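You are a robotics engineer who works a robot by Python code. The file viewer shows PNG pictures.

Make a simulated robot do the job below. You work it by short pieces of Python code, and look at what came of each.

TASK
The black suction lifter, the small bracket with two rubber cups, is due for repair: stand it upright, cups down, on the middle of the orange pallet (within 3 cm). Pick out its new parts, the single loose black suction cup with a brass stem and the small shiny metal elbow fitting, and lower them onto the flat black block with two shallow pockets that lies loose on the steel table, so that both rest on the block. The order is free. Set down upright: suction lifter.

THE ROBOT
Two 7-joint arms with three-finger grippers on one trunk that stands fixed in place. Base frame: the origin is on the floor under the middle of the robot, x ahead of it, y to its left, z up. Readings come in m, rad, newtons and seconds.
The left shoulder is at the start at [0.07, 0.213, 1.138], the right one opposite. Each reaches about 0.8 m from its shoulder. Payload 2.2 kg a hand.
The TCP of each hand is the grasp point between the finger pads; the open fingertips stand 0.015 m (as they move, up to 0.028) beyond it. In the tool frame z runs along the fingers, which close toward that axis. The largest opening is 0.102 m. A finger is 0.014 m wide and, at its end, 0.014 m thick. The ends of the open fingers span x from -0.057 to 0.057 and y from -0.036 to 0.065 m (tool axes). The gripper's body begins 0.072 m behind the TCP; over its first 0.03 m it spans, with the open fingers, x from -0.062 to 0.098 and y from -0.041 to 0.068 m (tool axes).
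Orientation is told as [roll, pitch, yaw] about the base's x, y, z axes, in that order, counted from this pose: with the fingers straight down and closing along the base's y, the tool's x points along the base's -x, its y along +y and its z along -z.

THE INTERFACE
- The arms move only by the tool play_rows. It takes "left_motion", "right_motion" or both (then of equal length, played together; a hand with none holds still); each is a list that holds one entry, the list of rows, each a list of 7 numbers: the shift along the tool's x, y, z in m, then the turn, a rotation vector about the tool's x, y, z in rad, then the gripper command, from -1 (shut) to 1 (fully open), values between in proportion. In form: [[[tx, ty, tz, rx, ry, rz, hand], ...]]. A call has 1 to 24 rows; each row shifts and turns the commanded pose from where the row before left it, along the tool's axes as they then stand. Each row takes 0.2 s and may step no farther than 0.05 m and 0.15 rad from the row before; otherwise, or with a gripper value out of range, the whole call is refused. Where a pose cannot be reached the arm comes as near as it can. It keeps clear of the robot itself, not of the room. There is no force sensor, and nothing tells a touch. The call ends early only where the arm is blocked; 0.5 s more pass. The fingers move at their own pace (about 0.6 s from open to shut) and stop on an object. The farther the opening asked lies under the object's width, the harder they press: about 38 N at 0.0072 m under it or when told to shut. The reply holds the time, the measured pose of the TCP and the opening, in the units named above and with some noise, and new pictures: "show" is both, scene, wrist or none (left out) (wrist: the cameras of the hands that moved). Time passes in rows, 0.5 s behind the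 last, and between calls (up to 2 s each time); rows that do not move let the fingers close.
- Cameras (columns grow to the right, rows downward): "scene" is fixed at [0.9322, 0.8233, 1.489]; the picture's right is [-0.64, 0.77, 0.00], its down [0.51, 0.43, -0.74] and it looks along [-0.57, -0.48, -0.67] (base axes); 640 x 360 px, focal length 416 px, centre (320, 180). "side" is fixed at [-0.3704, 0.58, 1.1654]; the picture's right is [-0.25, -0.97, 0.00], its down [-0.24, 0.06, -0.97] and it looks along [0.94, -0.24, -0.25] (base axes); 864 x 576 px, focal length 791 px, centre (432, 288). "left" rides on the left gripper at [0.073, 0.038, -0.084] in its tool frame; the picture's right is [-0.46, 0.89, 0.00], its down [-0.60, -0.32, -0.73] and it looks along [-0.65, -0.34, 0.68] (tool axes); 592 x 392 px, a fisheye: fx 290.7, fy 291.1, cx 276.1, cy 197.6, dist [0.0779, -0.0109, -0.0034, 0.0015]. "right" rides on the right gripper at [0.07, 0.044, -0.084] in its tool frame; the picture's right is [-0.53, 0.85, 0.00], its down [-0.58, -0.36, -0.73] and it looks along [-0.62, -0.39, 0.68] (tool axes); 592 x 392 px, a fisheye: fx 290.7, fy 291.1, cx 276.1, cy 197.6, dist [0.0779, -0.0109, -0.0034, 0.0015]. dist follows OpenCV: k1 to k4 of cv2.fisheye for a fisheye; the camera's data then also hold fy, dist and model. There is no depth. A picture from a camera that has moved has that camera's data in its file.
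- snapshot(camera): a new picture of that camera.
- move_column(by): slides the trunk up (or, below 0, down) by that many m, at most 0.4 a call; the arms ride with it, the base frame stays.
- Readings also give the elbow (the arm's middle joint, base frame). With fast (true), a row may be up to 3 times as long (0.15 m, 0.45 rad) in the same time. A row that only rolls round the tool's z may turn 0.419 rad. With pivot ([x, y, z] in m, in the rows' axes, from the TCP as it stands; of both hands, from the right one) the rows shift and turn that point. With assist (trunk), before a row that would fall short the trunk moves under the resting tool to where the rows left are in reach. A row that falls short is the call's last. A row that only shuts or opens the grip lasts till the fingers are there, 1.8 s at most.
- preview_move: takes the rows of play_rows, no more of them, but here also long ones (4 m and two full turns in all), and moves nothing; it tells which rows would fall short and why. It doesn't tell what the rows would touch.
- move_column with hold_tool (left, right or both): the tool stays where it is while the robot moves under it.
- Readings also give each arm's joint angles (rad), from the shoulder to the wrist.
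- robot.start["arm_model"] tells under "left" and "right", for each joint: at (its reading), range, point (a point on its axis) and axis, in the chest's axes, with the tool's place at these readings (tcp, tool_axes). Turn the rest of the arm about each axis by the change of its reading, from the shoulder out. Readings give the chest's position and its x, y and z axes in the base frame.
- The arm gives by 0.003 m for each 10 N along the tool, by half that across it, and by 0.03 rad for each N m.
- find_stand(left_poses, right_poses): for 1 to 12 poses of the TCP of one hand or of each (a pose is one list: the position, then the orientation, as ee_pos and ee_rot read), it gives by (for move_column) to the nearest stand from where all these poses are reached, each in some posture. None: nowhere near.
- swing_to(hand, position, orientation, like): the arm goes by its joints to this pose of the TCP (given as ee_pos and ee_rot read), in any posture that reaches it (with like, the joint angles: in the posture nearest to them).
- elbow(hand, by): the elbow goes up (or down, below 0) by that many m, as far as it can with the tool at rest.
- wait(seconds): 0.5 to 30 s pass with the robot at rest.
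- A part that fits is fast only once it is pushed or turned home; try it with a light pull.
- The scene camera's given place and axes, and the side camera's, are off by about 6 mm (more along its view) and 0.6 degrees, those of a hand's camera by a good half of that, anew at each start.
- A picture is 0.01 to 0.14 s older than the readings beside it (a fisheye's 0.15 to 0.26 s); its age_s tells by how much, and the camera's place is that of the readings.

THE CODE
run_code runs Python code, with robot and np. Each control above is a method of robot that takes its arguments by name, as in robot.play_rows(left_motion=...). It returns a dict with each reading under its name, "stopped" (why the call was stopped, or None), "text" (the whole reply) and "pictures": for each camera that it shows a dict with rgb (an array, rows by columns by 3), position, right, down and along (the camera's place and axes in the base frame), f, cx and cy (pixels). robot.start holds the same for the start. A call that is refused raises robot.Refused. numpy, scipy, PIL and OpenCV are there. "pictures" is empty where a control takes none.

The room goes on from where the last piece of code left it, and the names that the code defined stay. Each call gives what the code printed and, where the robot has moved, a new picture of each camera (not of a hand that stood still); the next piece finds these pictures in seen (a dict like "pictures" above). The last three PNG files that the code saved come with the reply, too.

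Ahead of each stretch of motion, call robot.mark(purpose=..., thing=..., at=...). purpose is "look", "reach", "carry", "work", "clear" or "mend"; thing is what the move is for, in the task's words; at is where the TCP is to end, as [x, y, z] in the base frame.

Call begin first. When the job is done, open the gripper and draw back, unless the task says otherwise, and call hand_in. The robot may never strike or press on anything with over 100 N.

Request:
begin()

```text
The code runs in /workdir/runs/start0.
t: 0.0
left_ee_pos: [0.1826, 0.5527, 1.0633]
left_ee_rot: [0.0, -0.001, 0.001]
left_gripper_width: 0.1001
left_joint angles: [2.128, 0.213, 1.375, 1.904, 1.037, 1.452, 1.0]
left_elbow: [0.3119, 0.3038, 1.2976]
right_ee_pos: [0.4559, 0.0484, 1.1278]
right_ee_rot: [0.0, 0.0, 0.0]
right_gripper_width: 0.0997
right_joint angles: [1.855, 0.016, -1.251, 1.229, -1.395, 1.962, -1.847]
right_elbow: [0.3546, -0.1885, 1.2297]
trunk travel left (down, up): [-0.675, 0.265]
chest position: [0.0013, 0.0005, 1.137]
chest axes: [[1.0, 0.0004, 0.0], [-0.0004, 1.0, 0.0], [0.0, 0.0, 1.0]]
at 0 s; pictures: scene, right, left, side
```

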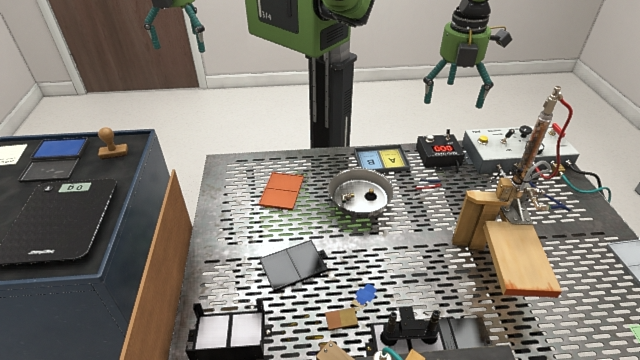

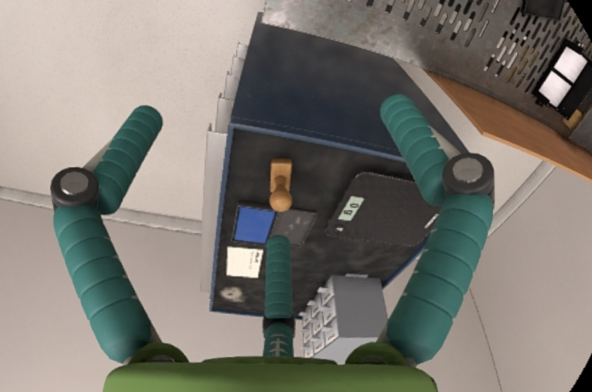

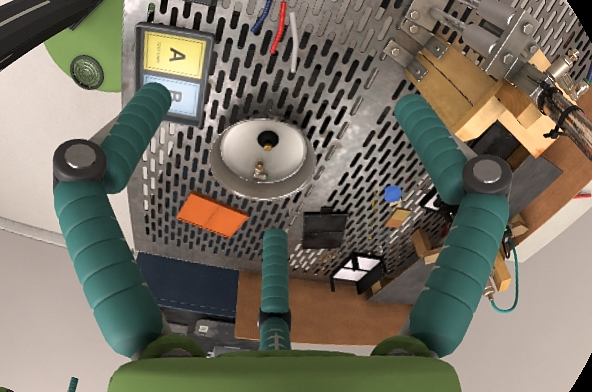

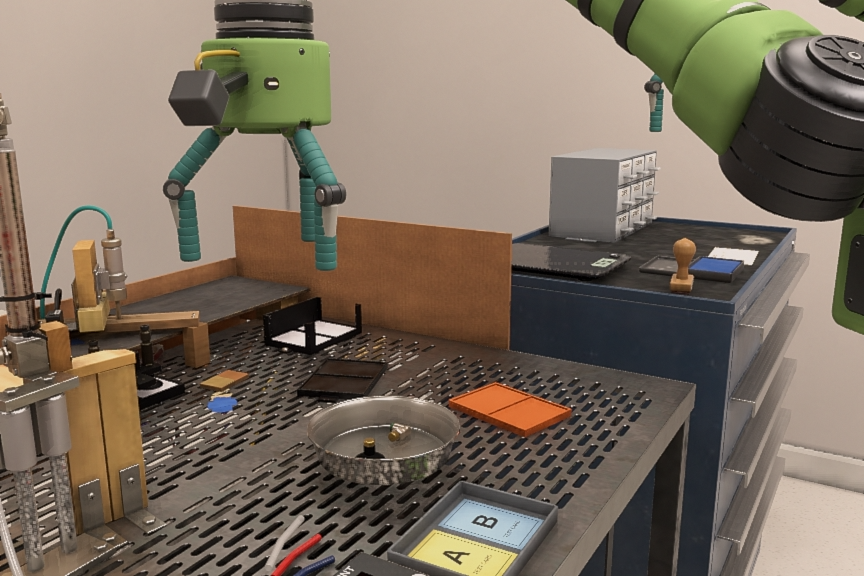

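```python
from PIL import Image
import json
S=robot.start
print(S.keys())
for k,v in S['pictures'].items():
    print(k,{a:(b if a!='rgb' else b.shape) for a,b in v.items()})
print(json.dumps(S['arm_model'],default=str))
def crop(p,box,s,name):
    im=Image.fromarray(p['rgb'].astype(np.uint8)).crop(box)
    im=im.resize((int(im.width*s),int(im.height*s)),Image.BICUBIC); im.save(name)
P=S['pictures']
crop(P['scene'],(240,130,520,360),4,'a.png')
crop(P['side'],(60,260,600,520),2.5,'b.png')
crop(P['left'],(160,90,520,330),3.5,'c.png')
```

```text
dict_keys(['stopped', 'text', 't', 'left_ee_pos', 'left_ee_rot', 'left_gripper_width', 'left_joint angles', 'left_elbow', 'right_ee_pos', 'right_ee_rot', 'right_gripper_width', 'right_joint angles', 'right_elbow', 'trunk travel left (down, up)', 'chest position', 'chest axes', 'pictures', 'arm_model'])
scene {'position': array([0.9322, 0.8233, 1.489 ]), 'right': array([-0.6423,  0.7665,  0.    ]), 'down': array([ 0.5116,  0.4288, -0.7446]), 'along': array([-0.5707, -0.4782, -0.6675]), 'f': 415.7, 'cx': 320.0, 'cy': 180.0, 'age_s': 0.055, 'rgb': (360, 640, 3)}
right {'position': array([0.3852, 0.0936, 1.2119]), 'right': array([0.5339, 0.8456, 0.003 ]), 'down': array([ 0.5747, -0.3655,  0.7322]), 'along': array([ 0.6201, -0.3891, -0.6812]), 'f': 290.7, 'cx': 276.1, 'cy': 197.6, 'fy': 291.1, 'dist': array([ 0.0779, -0.0109, -0.0034,  0.0015]), 'model': 'fisheye', 'age_s': 0.204, 'rgb': (392, 592, 3)}
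left {'position': array([0.109 , 0.5911, 1.1478]), 'right': array([4.638e-01, 8.860e-01, 7.000e-04]), 'down': array([ 0.6046, -0.3171,  0.7306]), 'along': array([ 0.6476, -0.3384, -0.6827]), 'f': 290.7, 'cx': 276.1, 'cy': 197.6, 'fy': 291.1, 'dist': array([ 0.0779, -0.0109, -0.0034,  0.0015]), 'model': 'fisheye', 'age_s': 0.171, 'rgb': (392, 592, 3)}
side {'position': array([-0.3704,  0.58  ,  1.1654]), 'right': array([-0.2474, -0.9689,  0.    ]), 'down': array([-0.2388,  0.061 , -0.9691]), 'along': array([ 0.939 , -0.2398, -0.2465]), 'f': 791.3, 'cx': 432.0, 'cy': 288.0, 'age_s': 0.038, 'rgb': (576, 864, 3)}
{"left": {"at": [2.12721, 0.2138, 1.37567, 1.9045, 1.03742, 1.45264, 1.00095], "range": [[-1.15192, 2.96706], [-0.40143, 2.56563], [-2.56563, 2.56563], [0.03491, 2.51327], [-2.86234, 2.86234], [-2.00713, 2.00713], [-3.00197, 3.00197]], "point": [[0.07, 0.1462, 0.0], [0.07, 0.2133, 0.0], [0.1451, 0.2325, 0.0467], [0.3123, 0.3048, 0.1572], [0.2844, 0.3941, 0.1613], [0.183, 0.5524, 0.1391], [0.1831, 0.5525, 0.0841]], "axis": [[0.0, -1.0, 0.0], [-0.5282, 0.0, 0.8491], [-0.8298, -0.2122, -0.5161], [-0.4832, -0.1895, 0.8548], [0.5356, -0.8363, 0.1173], [-0.842, -0.5394, -0.0008], [-0.0004, -0.0009, 1.0]], "slides": [false, false, false, false, false, false, false], "tcp": [0.1831, 0.5526, -0.0744], "tool_axes": [[-1.0, 0.0001, -0.0004], [0.0001, 1.0, 0.0009], [0.0004, 0.0009, -1.0]]}, "right": {"at": [1.85546, 0.01501, -1.2521, 1.22889, -1.39539, 1.96105, -1.84656], "range": [[-1.15192, 2.96706], [-0.40143, 2.56563], [-2.56563, 2.56563], [0.03491, 2.51327], [-2.86234, 2.86234], [-2.00713, 2.00713], [-3.00197, 3.00197]], "point": [[0.07, -0.1462, 0.0], [0.07, -0.2133, 0.0], [0.1568, -0.2146, 0.0254], [0.3573, -0.1905, 0.0934], [0.4064, -0.1208, 0.1321], [0.4541, 0.0476, 0.2042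], [0.4541, 0.0476, 0.1492]], "axis": [[0.0, -1.0, 0.0], [0.2808, 0.0, -0.9598], [0.9597, -0.0149, 0.2808], [-0.2711, -0.3133, 0.9101], [0.2517, 0.8896, 0.3812], [-0.9621, 0.2726, -0.001], [0.0012, 0.0005, -1.0]], "slides": [false, false, false, false, false, false, false], "tcp": [0.4543, 0.0477, -0.0093], "tool_axes": [[-1.0, 0.0003, -0.0012], [0.0003, 1.0, 0.0005], [0.0012, 0.0005, -1.0]]}}
at 0 s; pictures: a.png, b.png, c.png
```

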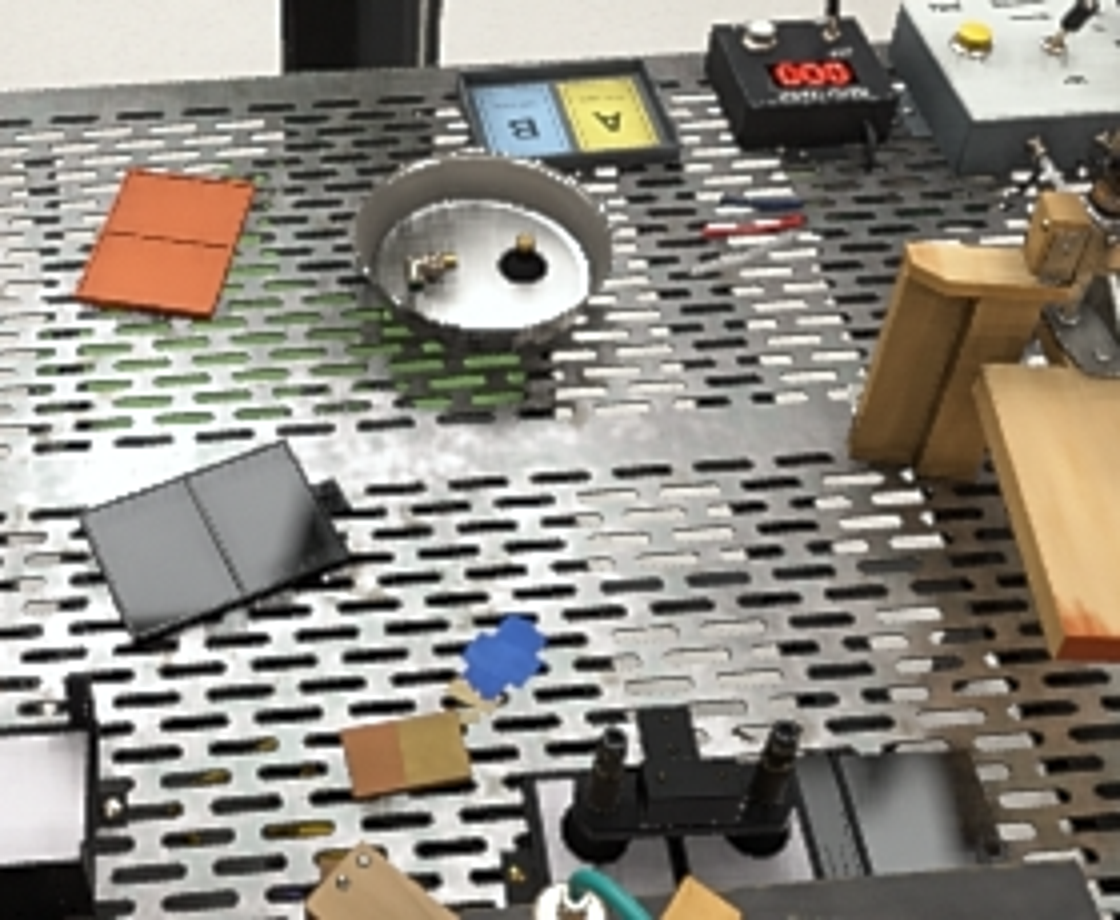

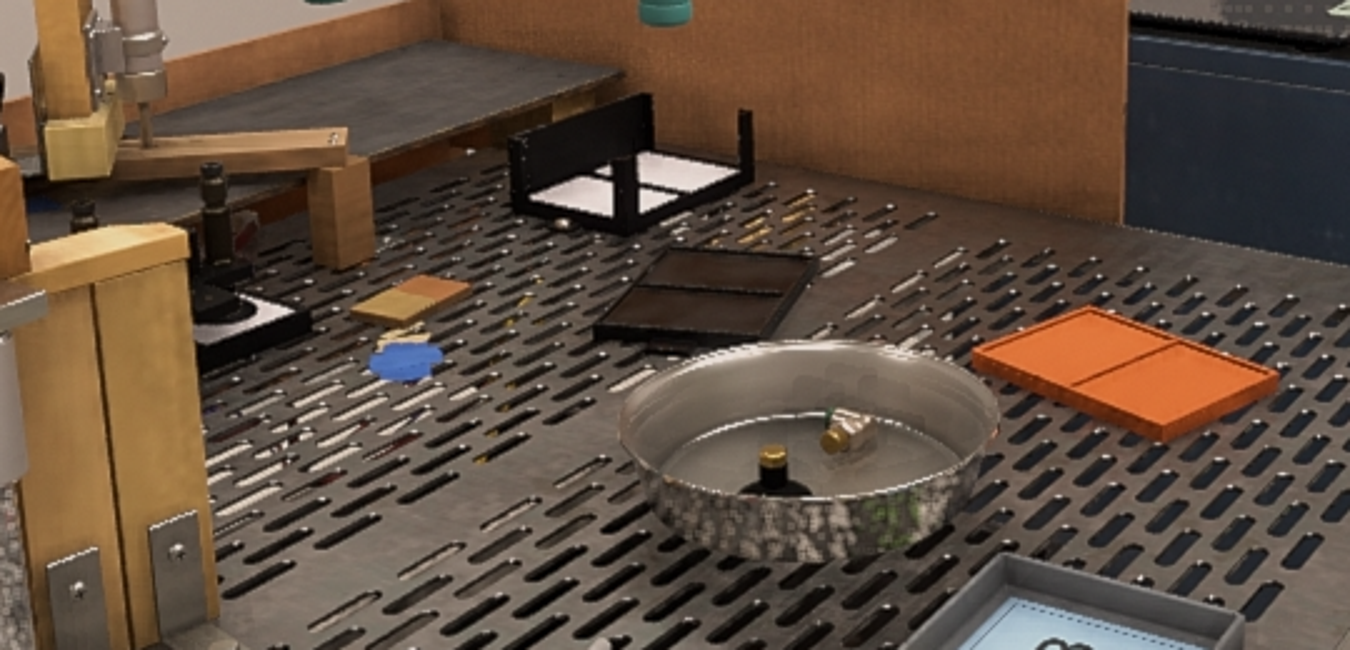

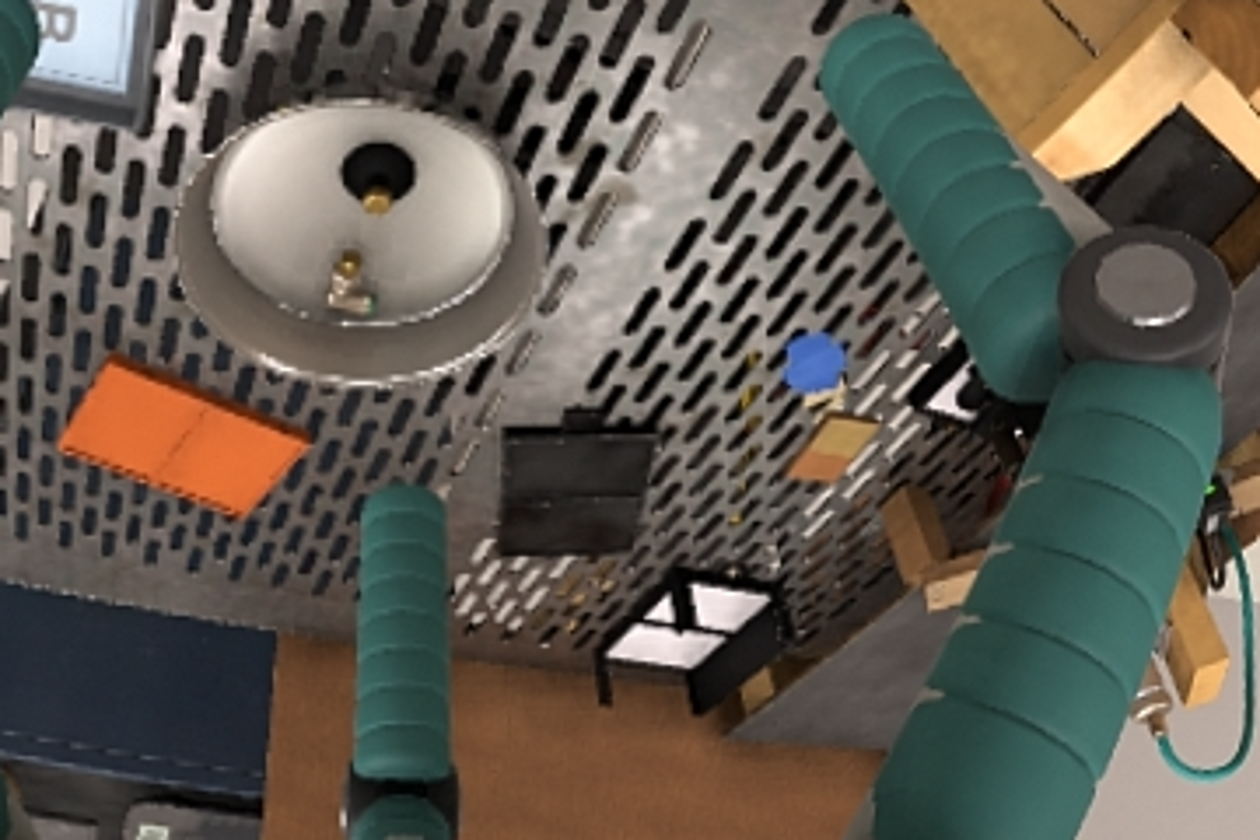

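```python
import cv2
from scipy.spatial.transform import Rotation as Rot
from scipy.optimize import least_squares
def ray(p,u,v):
    if p.get('model')=='fisheye':
        K=np.array([[p['f'],0,p['cx']],[0,p['fy'],p['cy']],[0,0,1.]])
        xd=(u-p['cx'])/p['f']; yd=(v-p['cy'])/p['fy']
        td=np.hypot(xd,yd); th=td; k=p['dist']
        for _ in range(20):
            f=th*(1+k[0]*th**2+k[1]*th**4+k[2]*th**6+k[3]*th**8)-td
            df=1+3*k[0]*th**2+5*k[1]*th**4+7*k[2]*th**6+9*k[3]*th**8
            th-=f/df
        d=np.array([np.sin(th)*xd/max(td,1e-9),np.sin(th)*yd/max(td,1e-9),np.cos(th)])
    else:
        d=np.array([(u-p['cx'])/p['f'],(v-p['cy'])/p['f'],1.])
    w=d[0]*np.array(p['right'])+d[1]*np.array(p['down'])+d[2]*np.array(p['along'])
    return np.array(p['position']),w/np.linalg.norm(w)
def proj(p,X):
    X=np.atleast_2d(X)-np.array(p['position'])
    x=X@np.array(p['right']);y=X@np.array(p['down']);z=X@np.array(p['along'])
    if p.get('model')=='fisheye':
        r=np.hypot(x,y);th=np.arctan2(r,z);k=p['dist']
        td=th*(1+k[0]*th**2+k[1]*th**4+k[2]*th**6+k[3]*th**8)
        o=np.stack([p['cx']+p['f']*td*x/np.maximum(r,1e-9),p['cy']+p['fy']*td*y/np.maximum(r,1e-9)],1)
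    else:
        o=np.stack([p['cx']+p['f']*x/z,p['cy']+p['f']*y/z],1)
    return o if len(o)>1 else o[0]
def onz(p,u,v,z):
    o,d=ray(p,u,v); return o+d*(z-o[2])/d[2]
def tri(obs):
    A=np.zeros((3,3));b=np.zeros(3)
    for p,u,v in obs:
        o,d=ray(p,u,v);M=np.eye(3)-np.outer(d,d);A+=M;b+=M@o
    X=np.linalg.solve(A,b)
    return X,[np.round(proj(p,X)-[u,v],1) for p,u,v in obs]
def avg(cam,n=6):
    L=[robot.snapshot(camera=cam)['pictures'][cam] for _ in range(n)]
    p=dict(L[-1]); p['rgb']=np.mean([l['rgb'].astype(float) for l in L],0)
    for k in ['position','right','down','along']: p[k]=np.mean([l[k] for l in L],0)
    return p
from PIL import ImageDraw
def zoom(p,box,s,name,gamma=1.0,step=10,pts=None):
    a=np.clip(p['rgb'].astype(float)/255,0,1)**gamma
    im=Image.fromarray((a*255).astype(np.uint8)).crop(box)
    im=im.resize((int(im.width*s),int(im.height*s)),Image.BICUBIC)
    d=ImageDraw.Draw(im)
    for u in range((box[0]//step+1)*step,box[2],step):
        x=(u-box[0]+.5)*s; d.line([x,0,x,8],fill=(255,255,0)); d.text((x+2,8),str(u),fill=(255,255,0))
    for v in range((box[1]//step+1)*step,box[3],step):
        y=(v-box[1]+.5)*s; d.line([0,y,8,y],fill=(255,255,0)); d.text((10,y-5),str(v),fill=(255,255,0))
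    if pts is not None:
        for u,v in np.atleast_2d(pts):
            x=(u-box[0]+.5)*s;y=(v-box[1]+.5)*s; d.ellipse([x-2,y-2,x+2,y+2],fill=(255,0,255))
    im.save(name)
A0={c:avg(c) for c in ['scene','side','left','right']}
zoom(A0['scene'],(350,290,500,360),9,'a.png',0.6)
zoom(A0['side'],(50,280,260,430),6,'b.png',0.6)
zoom(A0['scene'],(250,160,400,300),8,'c.png',0.8)
```

```text
at 0 s; pictures: a.png, b.png, c.png
```

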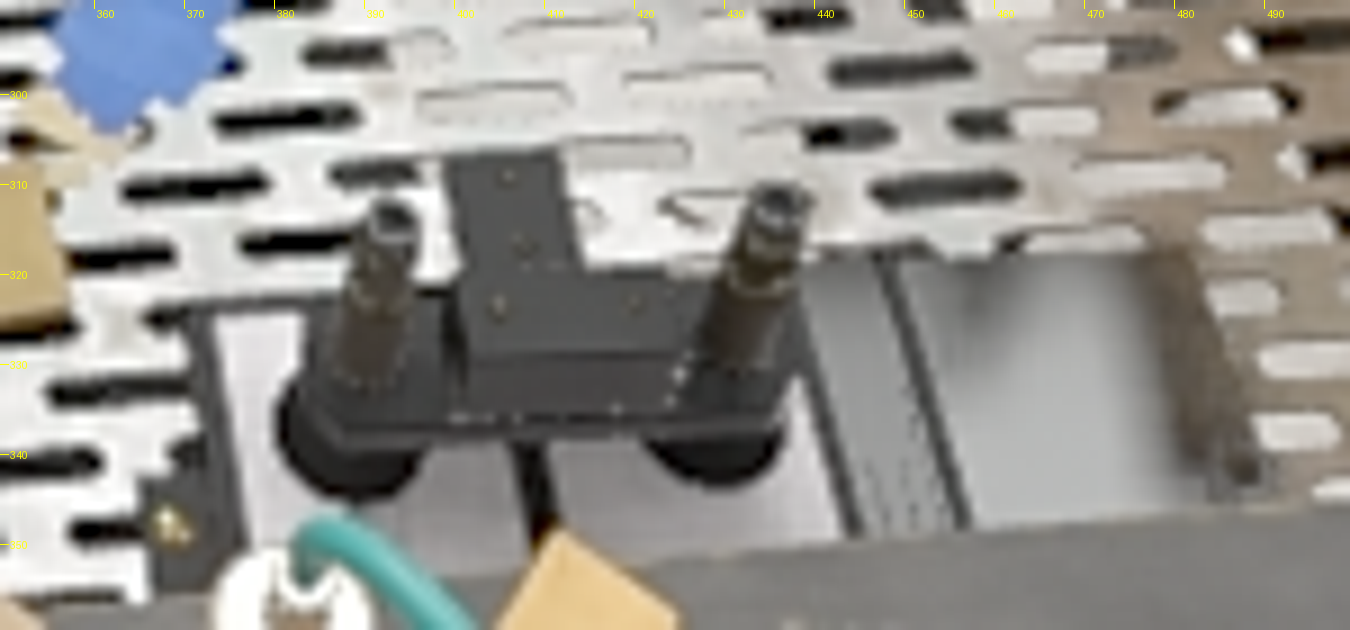

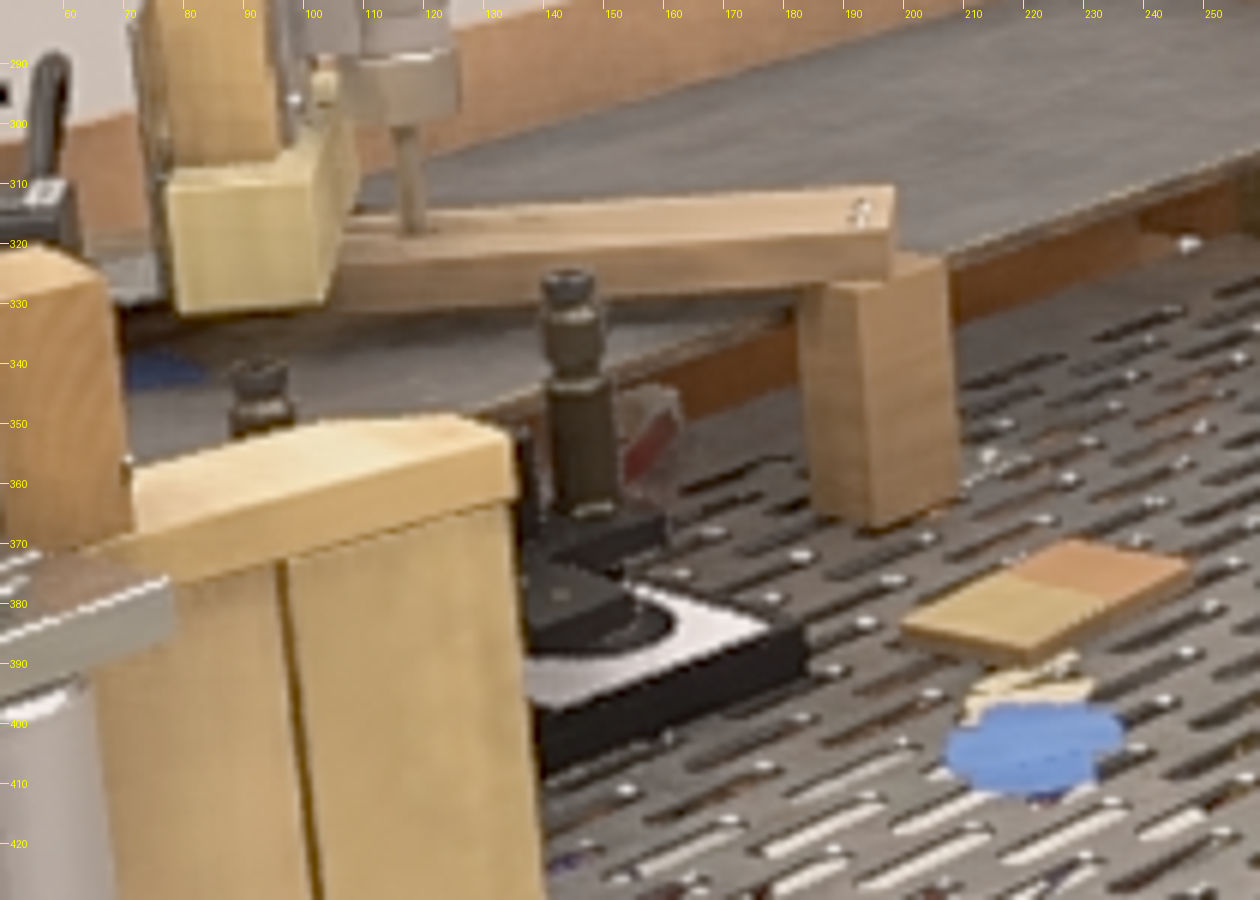

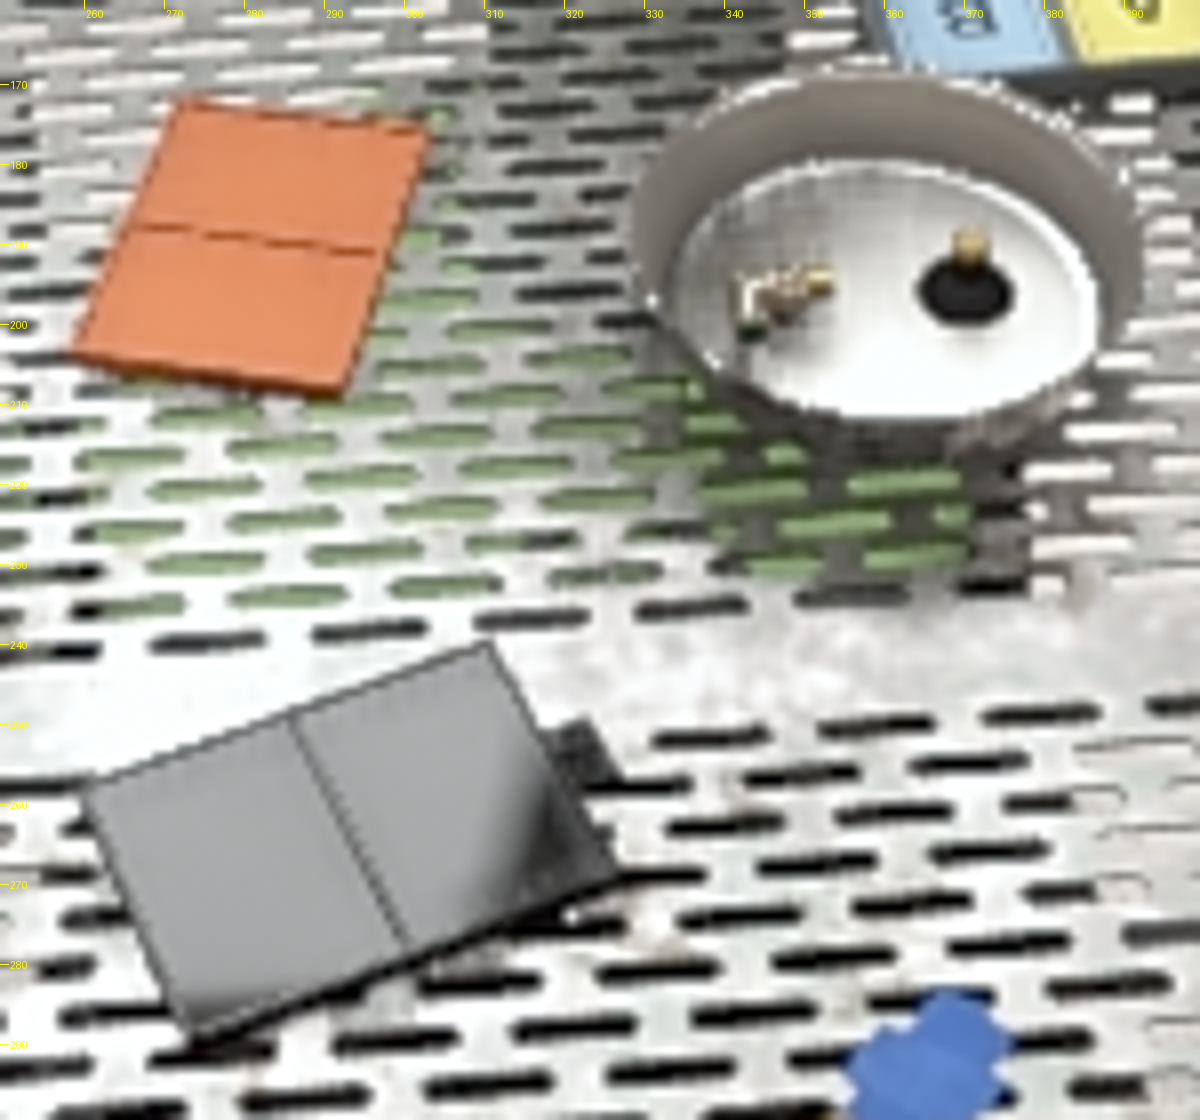

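```python
zoom(A0['side'],(280,340,590,490),4.6,'a.png',0.7)
zoom(A0['left'],(165,105,355,260),7,'b.png',0.7)
zoom(A0['scene'],(170,80,640,360),3,'c.png',0.7,step=20)
```

```text
at 0 s; pictures: a.png, b.png, c.png
```

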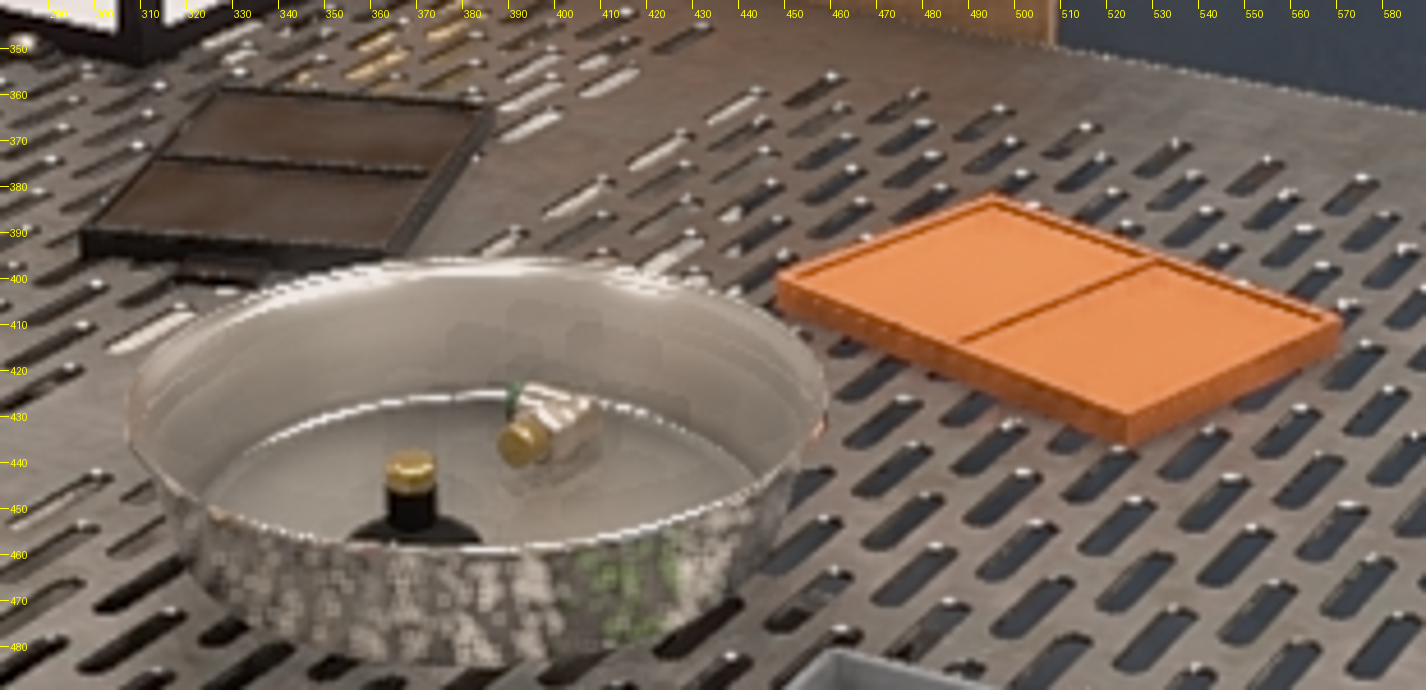

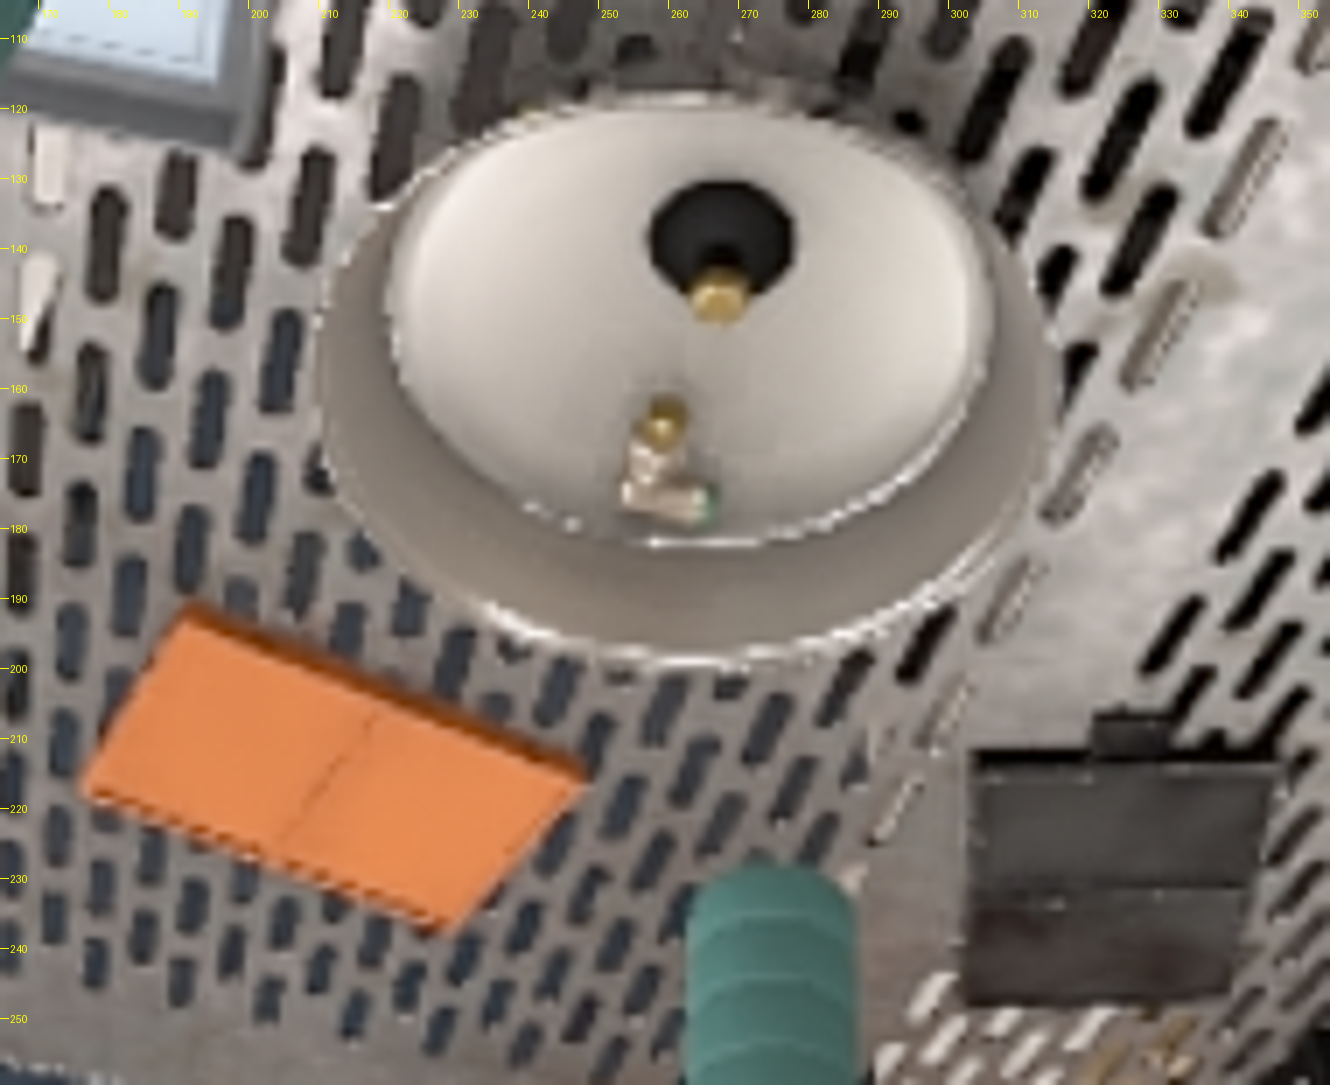

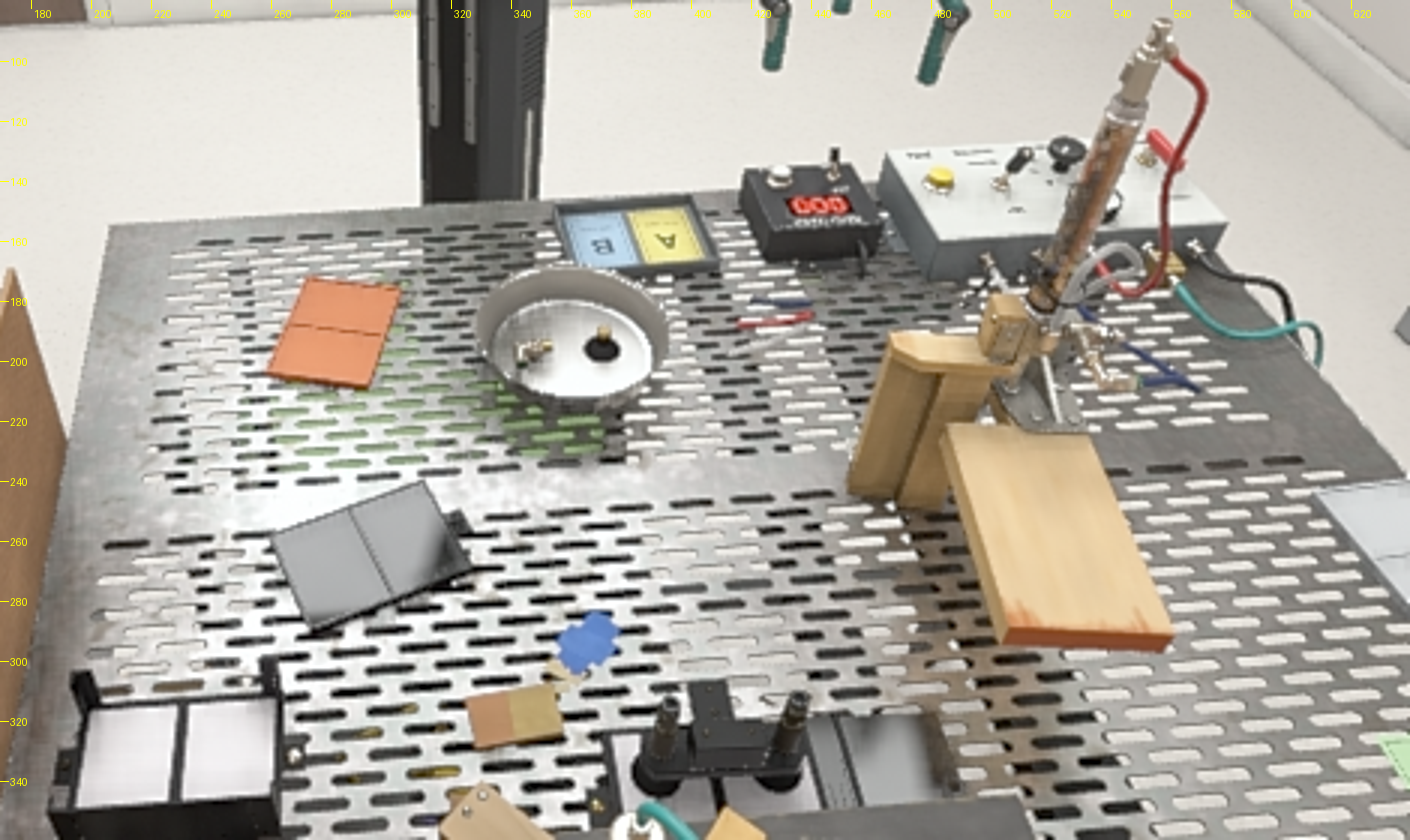

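```python
def Z(box,s): return lambda x,y:(box[0]+x/s-.5,box[1]+y/s-.5)
sc=Z((250,160),8); sd=Z((280,340),4.6); lf=Z((165,105),7)
sc2=Z((350,290),9); sd2=Z((50,280),6); sc3=Z((170,80),3)
pts={
'A':dict(scene=sc(175,97),side=sd(1340,320),left=lf(78,790)),
'B':dict(scene=sc(432,125),side=sd(1130,413),left=lf(190,615)),
'C':dict(scene=sc(345,388),side=sd(778,275),left=lf(588,785)),
'D':dict(scene=sc(72,350),side=sd(992,193),left=lf(442,937)),
'E':dict(scene=sc(490,640),side=sd(388,247),left=lf(970,765)),
'F':dict(scene=sc(622,873),side=sd(80,232),left=lf(1280,763)),
'G':dict(scene=sc(192,1040),side=sd(222,88),left=lf(1225,998)),
'H':dict(scene=sc(80,790),side=sd(495,105),left=lf(962,1007)),
'cuptop':dict(scene=sc(971,237),side=sd(411,460),left=lf(718,302)),
'elb_brass':dict(scene=sc(830,280),side=sd(518,445),left=lf(664,412)),
'elb_green':dict(scene=sc(752,335),side=sd(512,398),left=lf(715,503)),
'stem1':dict(scene=sc2(392,217),side=sd2(568,275)),
'stem2':dict(scene=sc2(778,203),side=sd2(260,367)),
'blue':dict(scene=sc3(588,643),side=sd2(1035,748)),
'tanL':dict(scene=sc3(466,697),side=sd2(1190,565)),
'tanR':dict(scene=sc3(555,685),side=sd2(1035,652)),
}
for k,o in pts.items():
    X,r=tri([(A0[c],*uv) for c,uv in o.items()]); print(k,np.round(X,4),r)
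```

```text
A [0.4002 0.2197 0.8057] [array([ 0.7, -0.4]), array([0.7, 4.5]), array([0.7, 2.8])]
B [0.3597 0.2923 0.8066] [array([ 0.7, -0.1]), array([-1.,  5.]), array([-0.7,  3.5])]
C [0.4612 0.3484 0.8068] [array([ 0.5, -0.3]), array([-0.6,  4.1]), array([-0.1,  2.7])]
D [0.5003 0.2763 0.8076] [array([ 0.2, -0.9]), array([0.6, 3.8]), array([1.1, 1.9])]
E [0.504  0.4412 0.8059] [array([ 0.9, -0.3]), array([-0.5,  4.9]), array([-0.1,  3.4])]
F [0.5402 0.5164 0.8058] [array([1.1, 0.1]), array([0.1, 3. ]), array([-0.3,  2.5])]
G [0.6433 0.4672 0.8059] [array([ 0.6, -0.1]), array([-0.6,  3.1]), array([-0.2,  2.2])]
H [0.6088 0.3926 0.8054] [array([ 0.4, -0.3]), array([-0.7,  3.5]), array([-0.2,  2.3])]
cuptop [0.3193 0.4664 0.8345] [array([ 1.3, -0.1]), array([-0.2,  4.4]), array([-0.7,  4.1])]
elb_brass [0.3483 0.4378 0.8213] [array([ 1.1, -0.2]), array([0. , 4.5]), array([-0.2,  3.7])]
elb_green [0.3787 0.433  0.8185] [array([ 1.1, -0.1]), array([0. , 4.4]), array([-0.3,  3.7])]
stem1 [0.5892 0.6882 0.89  ] [array([0.4, 0.3]), array([ 0.7, -0.1])]
stem2 [0.5427 0.7388 0.8895] [array([0.3, 0.2]), array([ 0.5, -0. ])]
blue [0.537  0.6047 0.8015] [array([-0., -0.]), array([-0.1,  0.1])]
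tanL [0.6185 0.572  0.8074] [array([0.1, 0.1]), array([ 0.1, -0. ])]
tanR [0.5767 0.6061 0.8061] [array([-0.8, -0.6]), array([-1.4,  0.5])]
at 0 s; pictures: none, as the robot has not moved
```

```python
AM=S['arm_model']['left']
q0=np.array(AM['at']);PT=np.array(AM['point']);AX=np.array(AM['axis']);AX/=np.linalg.norm(AX,axis=1)[:,None];RG=np.array(AM['range'])
R0=np.diag([-1.,1,-1])
def Rof(rpy): return Rot.from_euler('xyz',rpy).as_matrix()@R0
def rpyof(R): return Rot.from_matrix(R@R0.T).as_euler('xyz')
chest=np.array(S['chest position'])
def fk(q,ch=None):
    ch=chest if ch is None else ch
    R=np.eye(3);t=np.zeros(3);J=[]
    for i in range(7):
        J.append(R@PT[i]+t+ch)
        Ri=Rot.from_rotvec(AX[i]*(q[i]-q0[i])).as_matrix()
        t=R@(PT[i]-Ri@PT[i])+t;R=R@Ri
    return R@np.array(AM['tcp'])+t+ch,R@np.array(AM['tool_axes']).T,np.array(J)
for q4 in [0.035,0.2,0.3,0.4,0.5,0.6,0.8,1.0]:
    q=q0.copy();q[3]=q4;p,R,J=fk(q);print(q4,np.linalg.norm(J[5]-J[1]))
print(np.linalg.norm(J[5]-p))
zoom(A0['side'],(0,80,300,576),2.6,'a.png',0.7,step=20)
zoom(A0['left'],(340,0,592,330),4,'b.png',0.7,step=20)
zoom(A0['right'],(320,0,592,200),5,'c.png',0.7,step=20)
```

```text
0.035 0.5809694414133489
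0.2 0.5828877588637934
0.3 0.5821233912335281
0.4 0.5799063090353429
0.5 0.5762420802388987
0.6 0.571139908069035
0.8 0.556676583950341
1.0 0.53666163253407
0.21350011709598665
at 0 s; pictures: a.png, b.png, c.png
```

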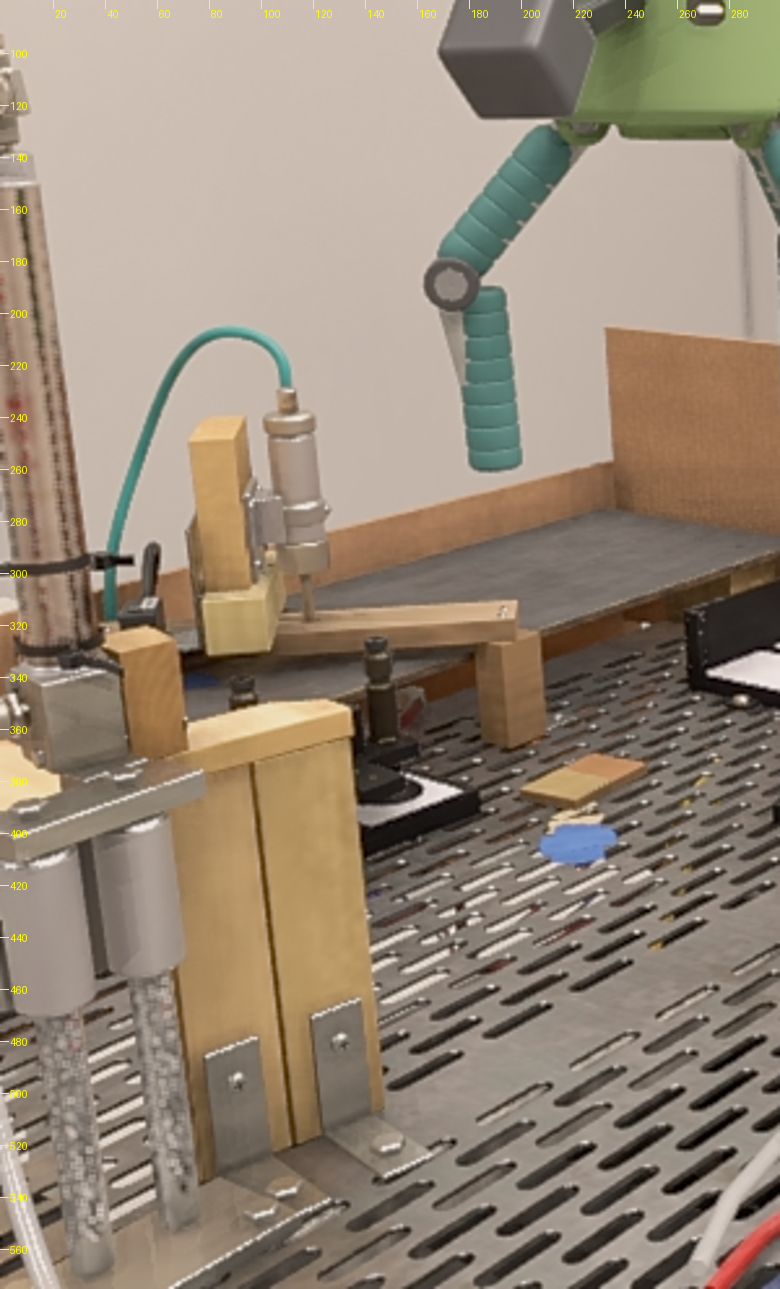

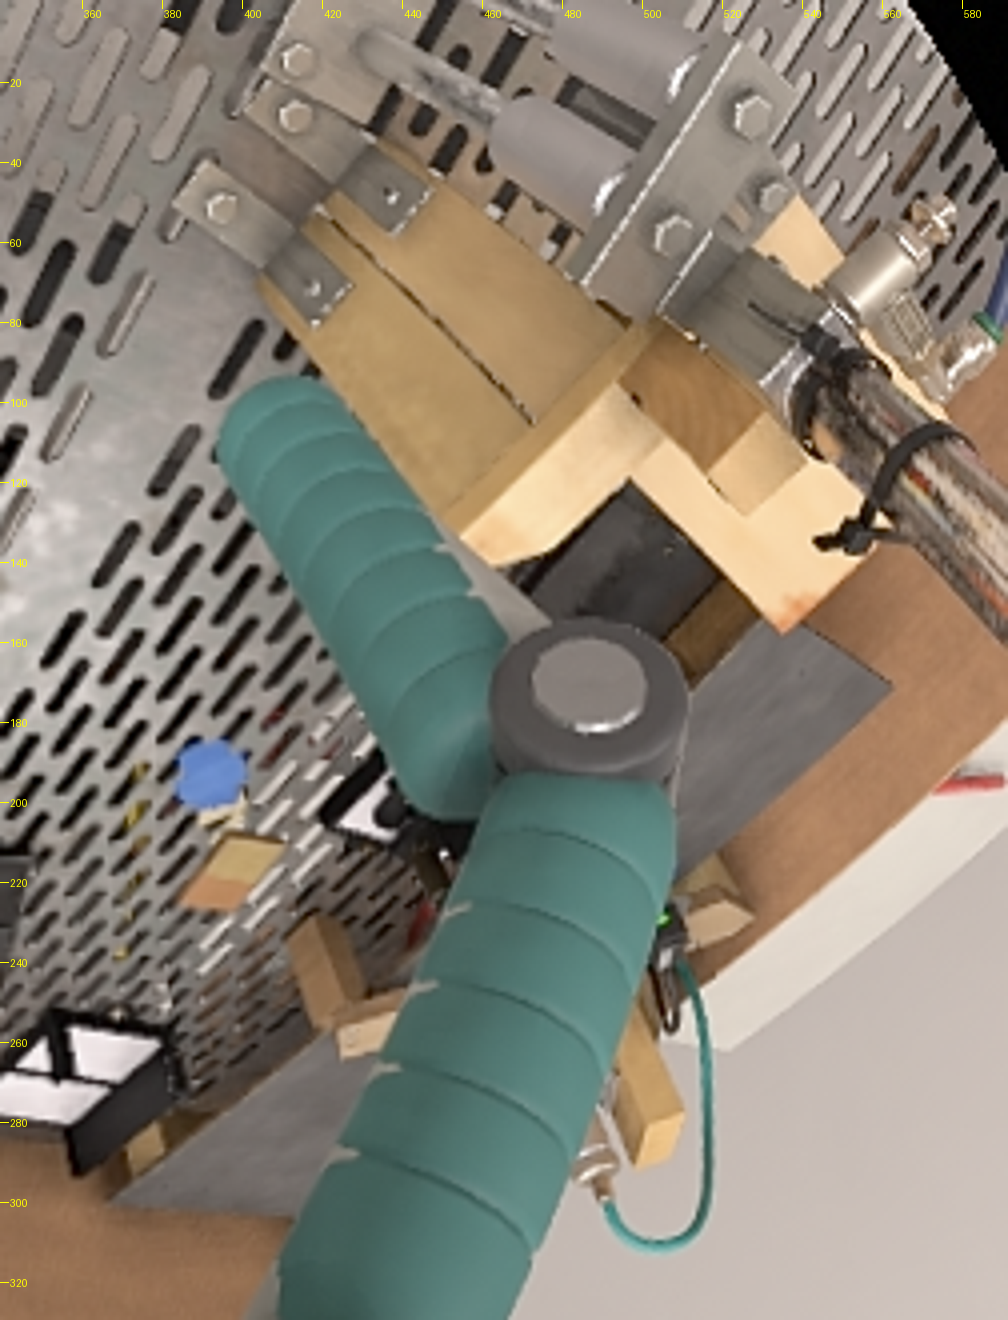

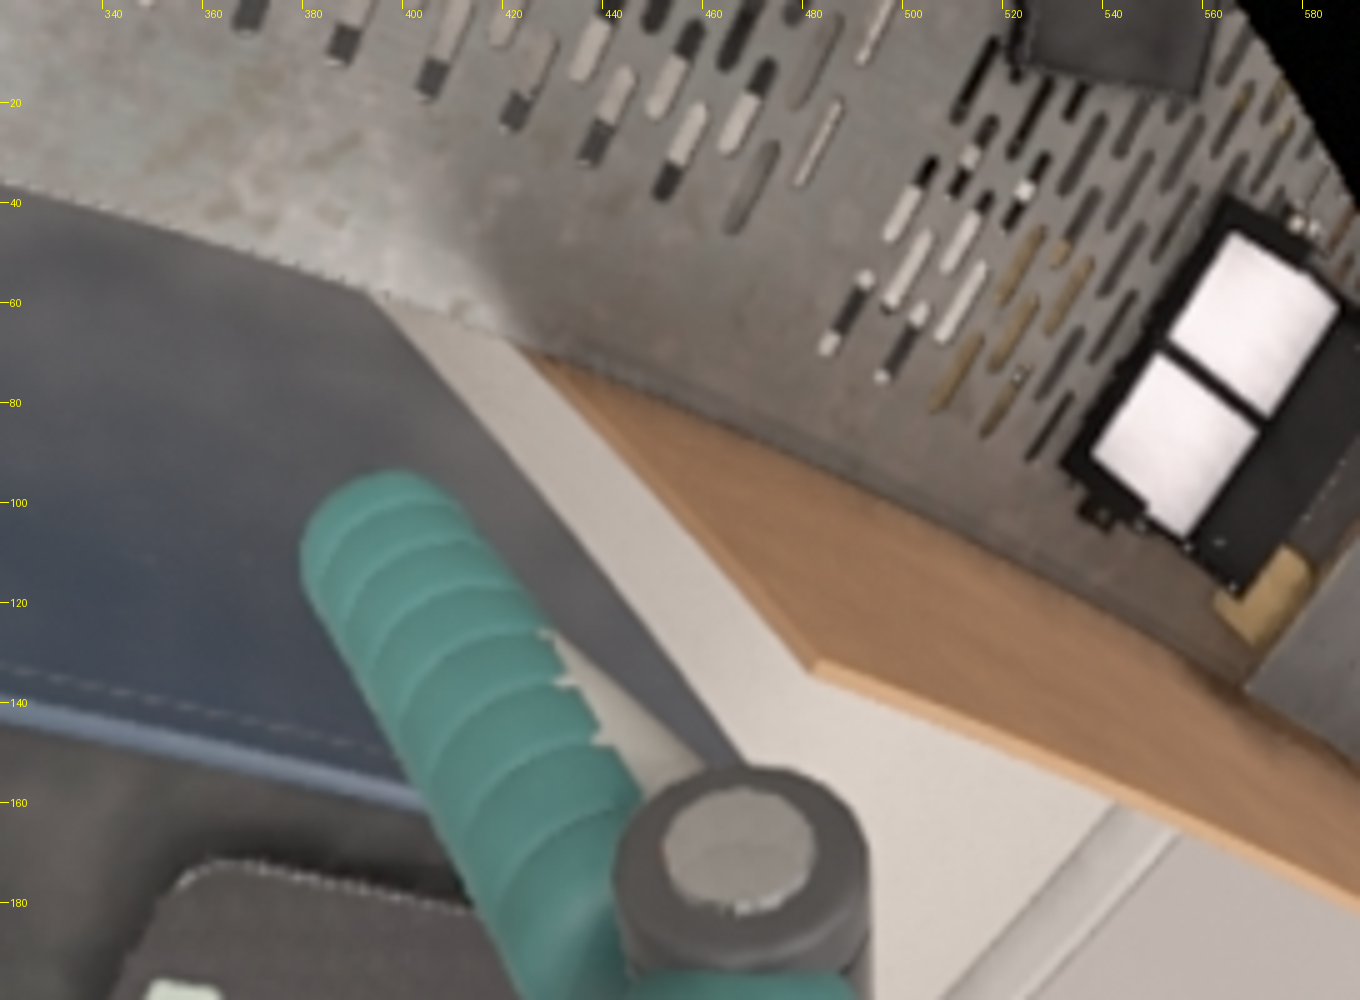

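```python
sd3=Z((0,80),2.6); lf2=Z((340,0),4)
pts.update({
'post_top_corner':dict(scene=sc3(890,335),side=sd3(352,708),left=lf2(462,540)),
'post_top2':dict(scene=sc3(935,365),side=sd3(310,702),left=lf2(493,565)),
'post_bolt':dict(side=sd3(390,1145),left=lf2(222,205)),
'scr1':dict(side=sd3(340,1042),left=lf2(315,287)),
'scr2':dict(side=sd3(238,1081),left=lf2(392,196)),
'plank_far':dict(scene=sc3(1003,630),left=lf2(783,632)),
'cyltop':dict(scene=sc3(1163,22),side=sd3(2,40)),
'woodend':dict(scene=sc3(483,785),side=sd2(893,186),left=lf2(342,1057)),
'smallcyl':dict(scene=sc3(638,828),side=sd3(288,392),left=lf2(603,1195)),
})
for k,o in list(pts.items())[-9:]:
    X,r=tri([(A0[c],*uv) for c,uv in o.items()]); print(k,np.round(X,4),r)
# bowl rim fit
rim=dict(scene=[sc(*a) for a in [(630,230),(700,120),(870,68),(1050,112),(1143,240),(1070,380),(880,423),(700,365)]],
 side=[sd(*a) for a in [(127,415),(230,310),(480,257),(740,305),(828,395),(740,495),(500,552),(220,515)]],
 left=[lf(*a) for a in [(313,340),(380,208),(680,95),(1000,205),(1062,370),(950,580),(690,665),(480,610),(335,470)]])
def res(x):
    return [np.linalg.norm(onz(A0[c],u,v,x[2])[:2]-x[:2])-x[3] for c in rim for u,v in rim[c]]
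r=least_squares(res,[.33,.45,.85,.07]);print('rim',r.x,np.round(r.fun,4))
fl=dict(scene=[sc(*a) for a in [(678,290),(740,195),(860,163),(1030,210),(1095,310)]],
 side=[sd(*a) for a in [(240,455),(480,393),(700,440)]],
 left=[lf(*a) for a in [(392,310),(530,505),(700,543),(900,485),(988,320)]])
r=least_squares(lambda x:[np.linalg.norm(onz(A0[c],u,v,x[2])[:2]-x[:2])-x[3] for c in fl for u,v in fl[c]],[.33,.45,.81,.06]);print('floor',r.x,np.round(r.fun,4))
for z in [0.81,0.815]:
    print([np.round(onz(A0['left'],*lf(*a),z),4) for a in [(647,240),(795,240),(720,180)]])
    print([np.round(onz(A0['scene'],*sc(*a),z),4) for a in [(919,293),(1014,293),(967,327)]])
```

```text
post_top_corner [0.3078 0.6694 0.9445] [array([ 2.1, -0.7]), array([-3.4,  4.2]), array([-4.6,  5.7])]
post_top2 [0.3187 0.6882 0.9433] [array([-6.2, -2.8]), array([-9.1,  5.5]), array([5.3, 0.8])]
post_bolt [0.2669 0.6648 0.8128] [array([-2.9, -0.2]), array([-1.9,  0.6])]
scr1 [0.2883 0.6794 0.8404] [array([-2.3, -0.3]), array([-1.5,  0.4])]
scr2 [0.2688 0.7076 0.8407] [array([-2.3, -0.5]), array([-1.5,  0.3])]
plank_far [0.4374 0.8097 0.8992] [array([3.4, 0.2]), array([-3.3,  1.3])]
cyltop [0.2438 0.7312 1.1605] [array([-1.8, -0. ]), array([-4.2, -0.8])]
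woodend [0.6831 0.6331 0.8764] [array([-1.3, -1.2]), array([-2. ,  1.5]), array([0.1, 0.5])]
smallcyl [0.6992 0.732  0.9839] [array([2.3, 0.7]), array([-0.1,  2.8]), array([-0.9,  2.4])]
rim [0.33869136 0.45081904 0.84150528 0.0743265 ] [ 0.0025 -0.0013 -0.0028 -0.0037 -0.0052 -0.0012  0.0025  0.0054 -0.0027
  0.0019  0.0085  0.0056  0.0032 -0.0014 -0.0041 -0.0042  0.0034  0.0063
  0.0075  0.008   0.0009 -0.0089 -0.0107 -0.0083 -0.0012]
floor [0.33828079 0.45051862 0.81562107 0.05916868] [ 0.0034  0.0012 -0.0019 -0.0028 -0.0009  0.0019  0.0045  0.0034  0.0043
 -0.0048 -0.008  -0.0034  0.003 ]
[array([0.3092, 0.456 , 0.81  ]), array([0.3231, 0.4824, 0.81  ]), array([0.3034, 0.476 , 0.81  ])]
[array([0.3282, 0.453 , 0.81  ]), array([0.3104, 0.4744, 0.81  ]), array([0.3309, 0.4719, 0.81  ])]
[array([0.3062, 0.458 , 0.815 ]), array([0.32  , 0.4841, 0.815 ]), array([0.3005, 0.4777, 0.815 ])]
[array([0.3327, 0.4558, 0.815 ]), array([0.3149, 0.477 , 0.815 ]), array([0.3353, 0.4745, 0.815 ])]
at 0 s; pictures: none, as the robot has not moved
```

```python
def tips(pos,rpy,w,z=0.015):
    R=Rof(rpy);r=w/2+0.007
    return np.array([pos+R@np.array([r*np.cos(a),r*np.sin(a),z]) for a in np.radians([90,210,330])])
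TL=tips(np.array(S['left_ee_pos']),S['left_ee_rot'],0.1);TR=tips(np.array(S['right_ee_pos']),S['right_ee_rot'],0.1)
print(proj(A0['side'],TL),proj(A0['side'],TR),proj(A0['scene'],TL),proj(A0['scene'],TR),proj(A0['left'],TL))
zoom(A0['side'],(150,160,360,290),6,'a.png',0.8,pts=proj(A0['side'],TL))
zoom(A0['scene'],(410,40,510,120),10,'b.png',0.8,pts=proj(A0['scene'],TL))
zoom(A0['scene'],(130,0,220,60),10,'c1.png',0.8,pts=proj(A0['scene'],TR))
zoom(A0['side'],(630,85,680,145),10,'c2.png',0.8,pts=proj(A0['side'],TR))
im=Image.new('RGB',(1400,600));im.paste(Image.open('c1.png'),(0,0));im.paste(Image.open('c2.png'),(900,0));im.save('c.png')
import os;os.remove('c1.png');os.remove('c2.png')
```

```text
[[189.8020723  263.49459843]
 [308.31103852 243.97306726]
 [323.72685393 272.4018181 ]] [[655.900659   134.33152647]
 [698.10619724 131.05020127]
 [748.28379449 135.73269912]] [[480.28663377 105.87025926]
 [429.55216089 101.33369669]
 [452.10493715  82.81342288]] [[202.74196785  49.76128035]
 [158.44763953  46.24979657]
 [196.36389412  31.85807584]] [[401.08539399 113.08300452]
 [272.27660061 236.60704277]
 [154.12338325 104.14622203]]
at 0 s; pictures: a.png, b.png, c.png
```

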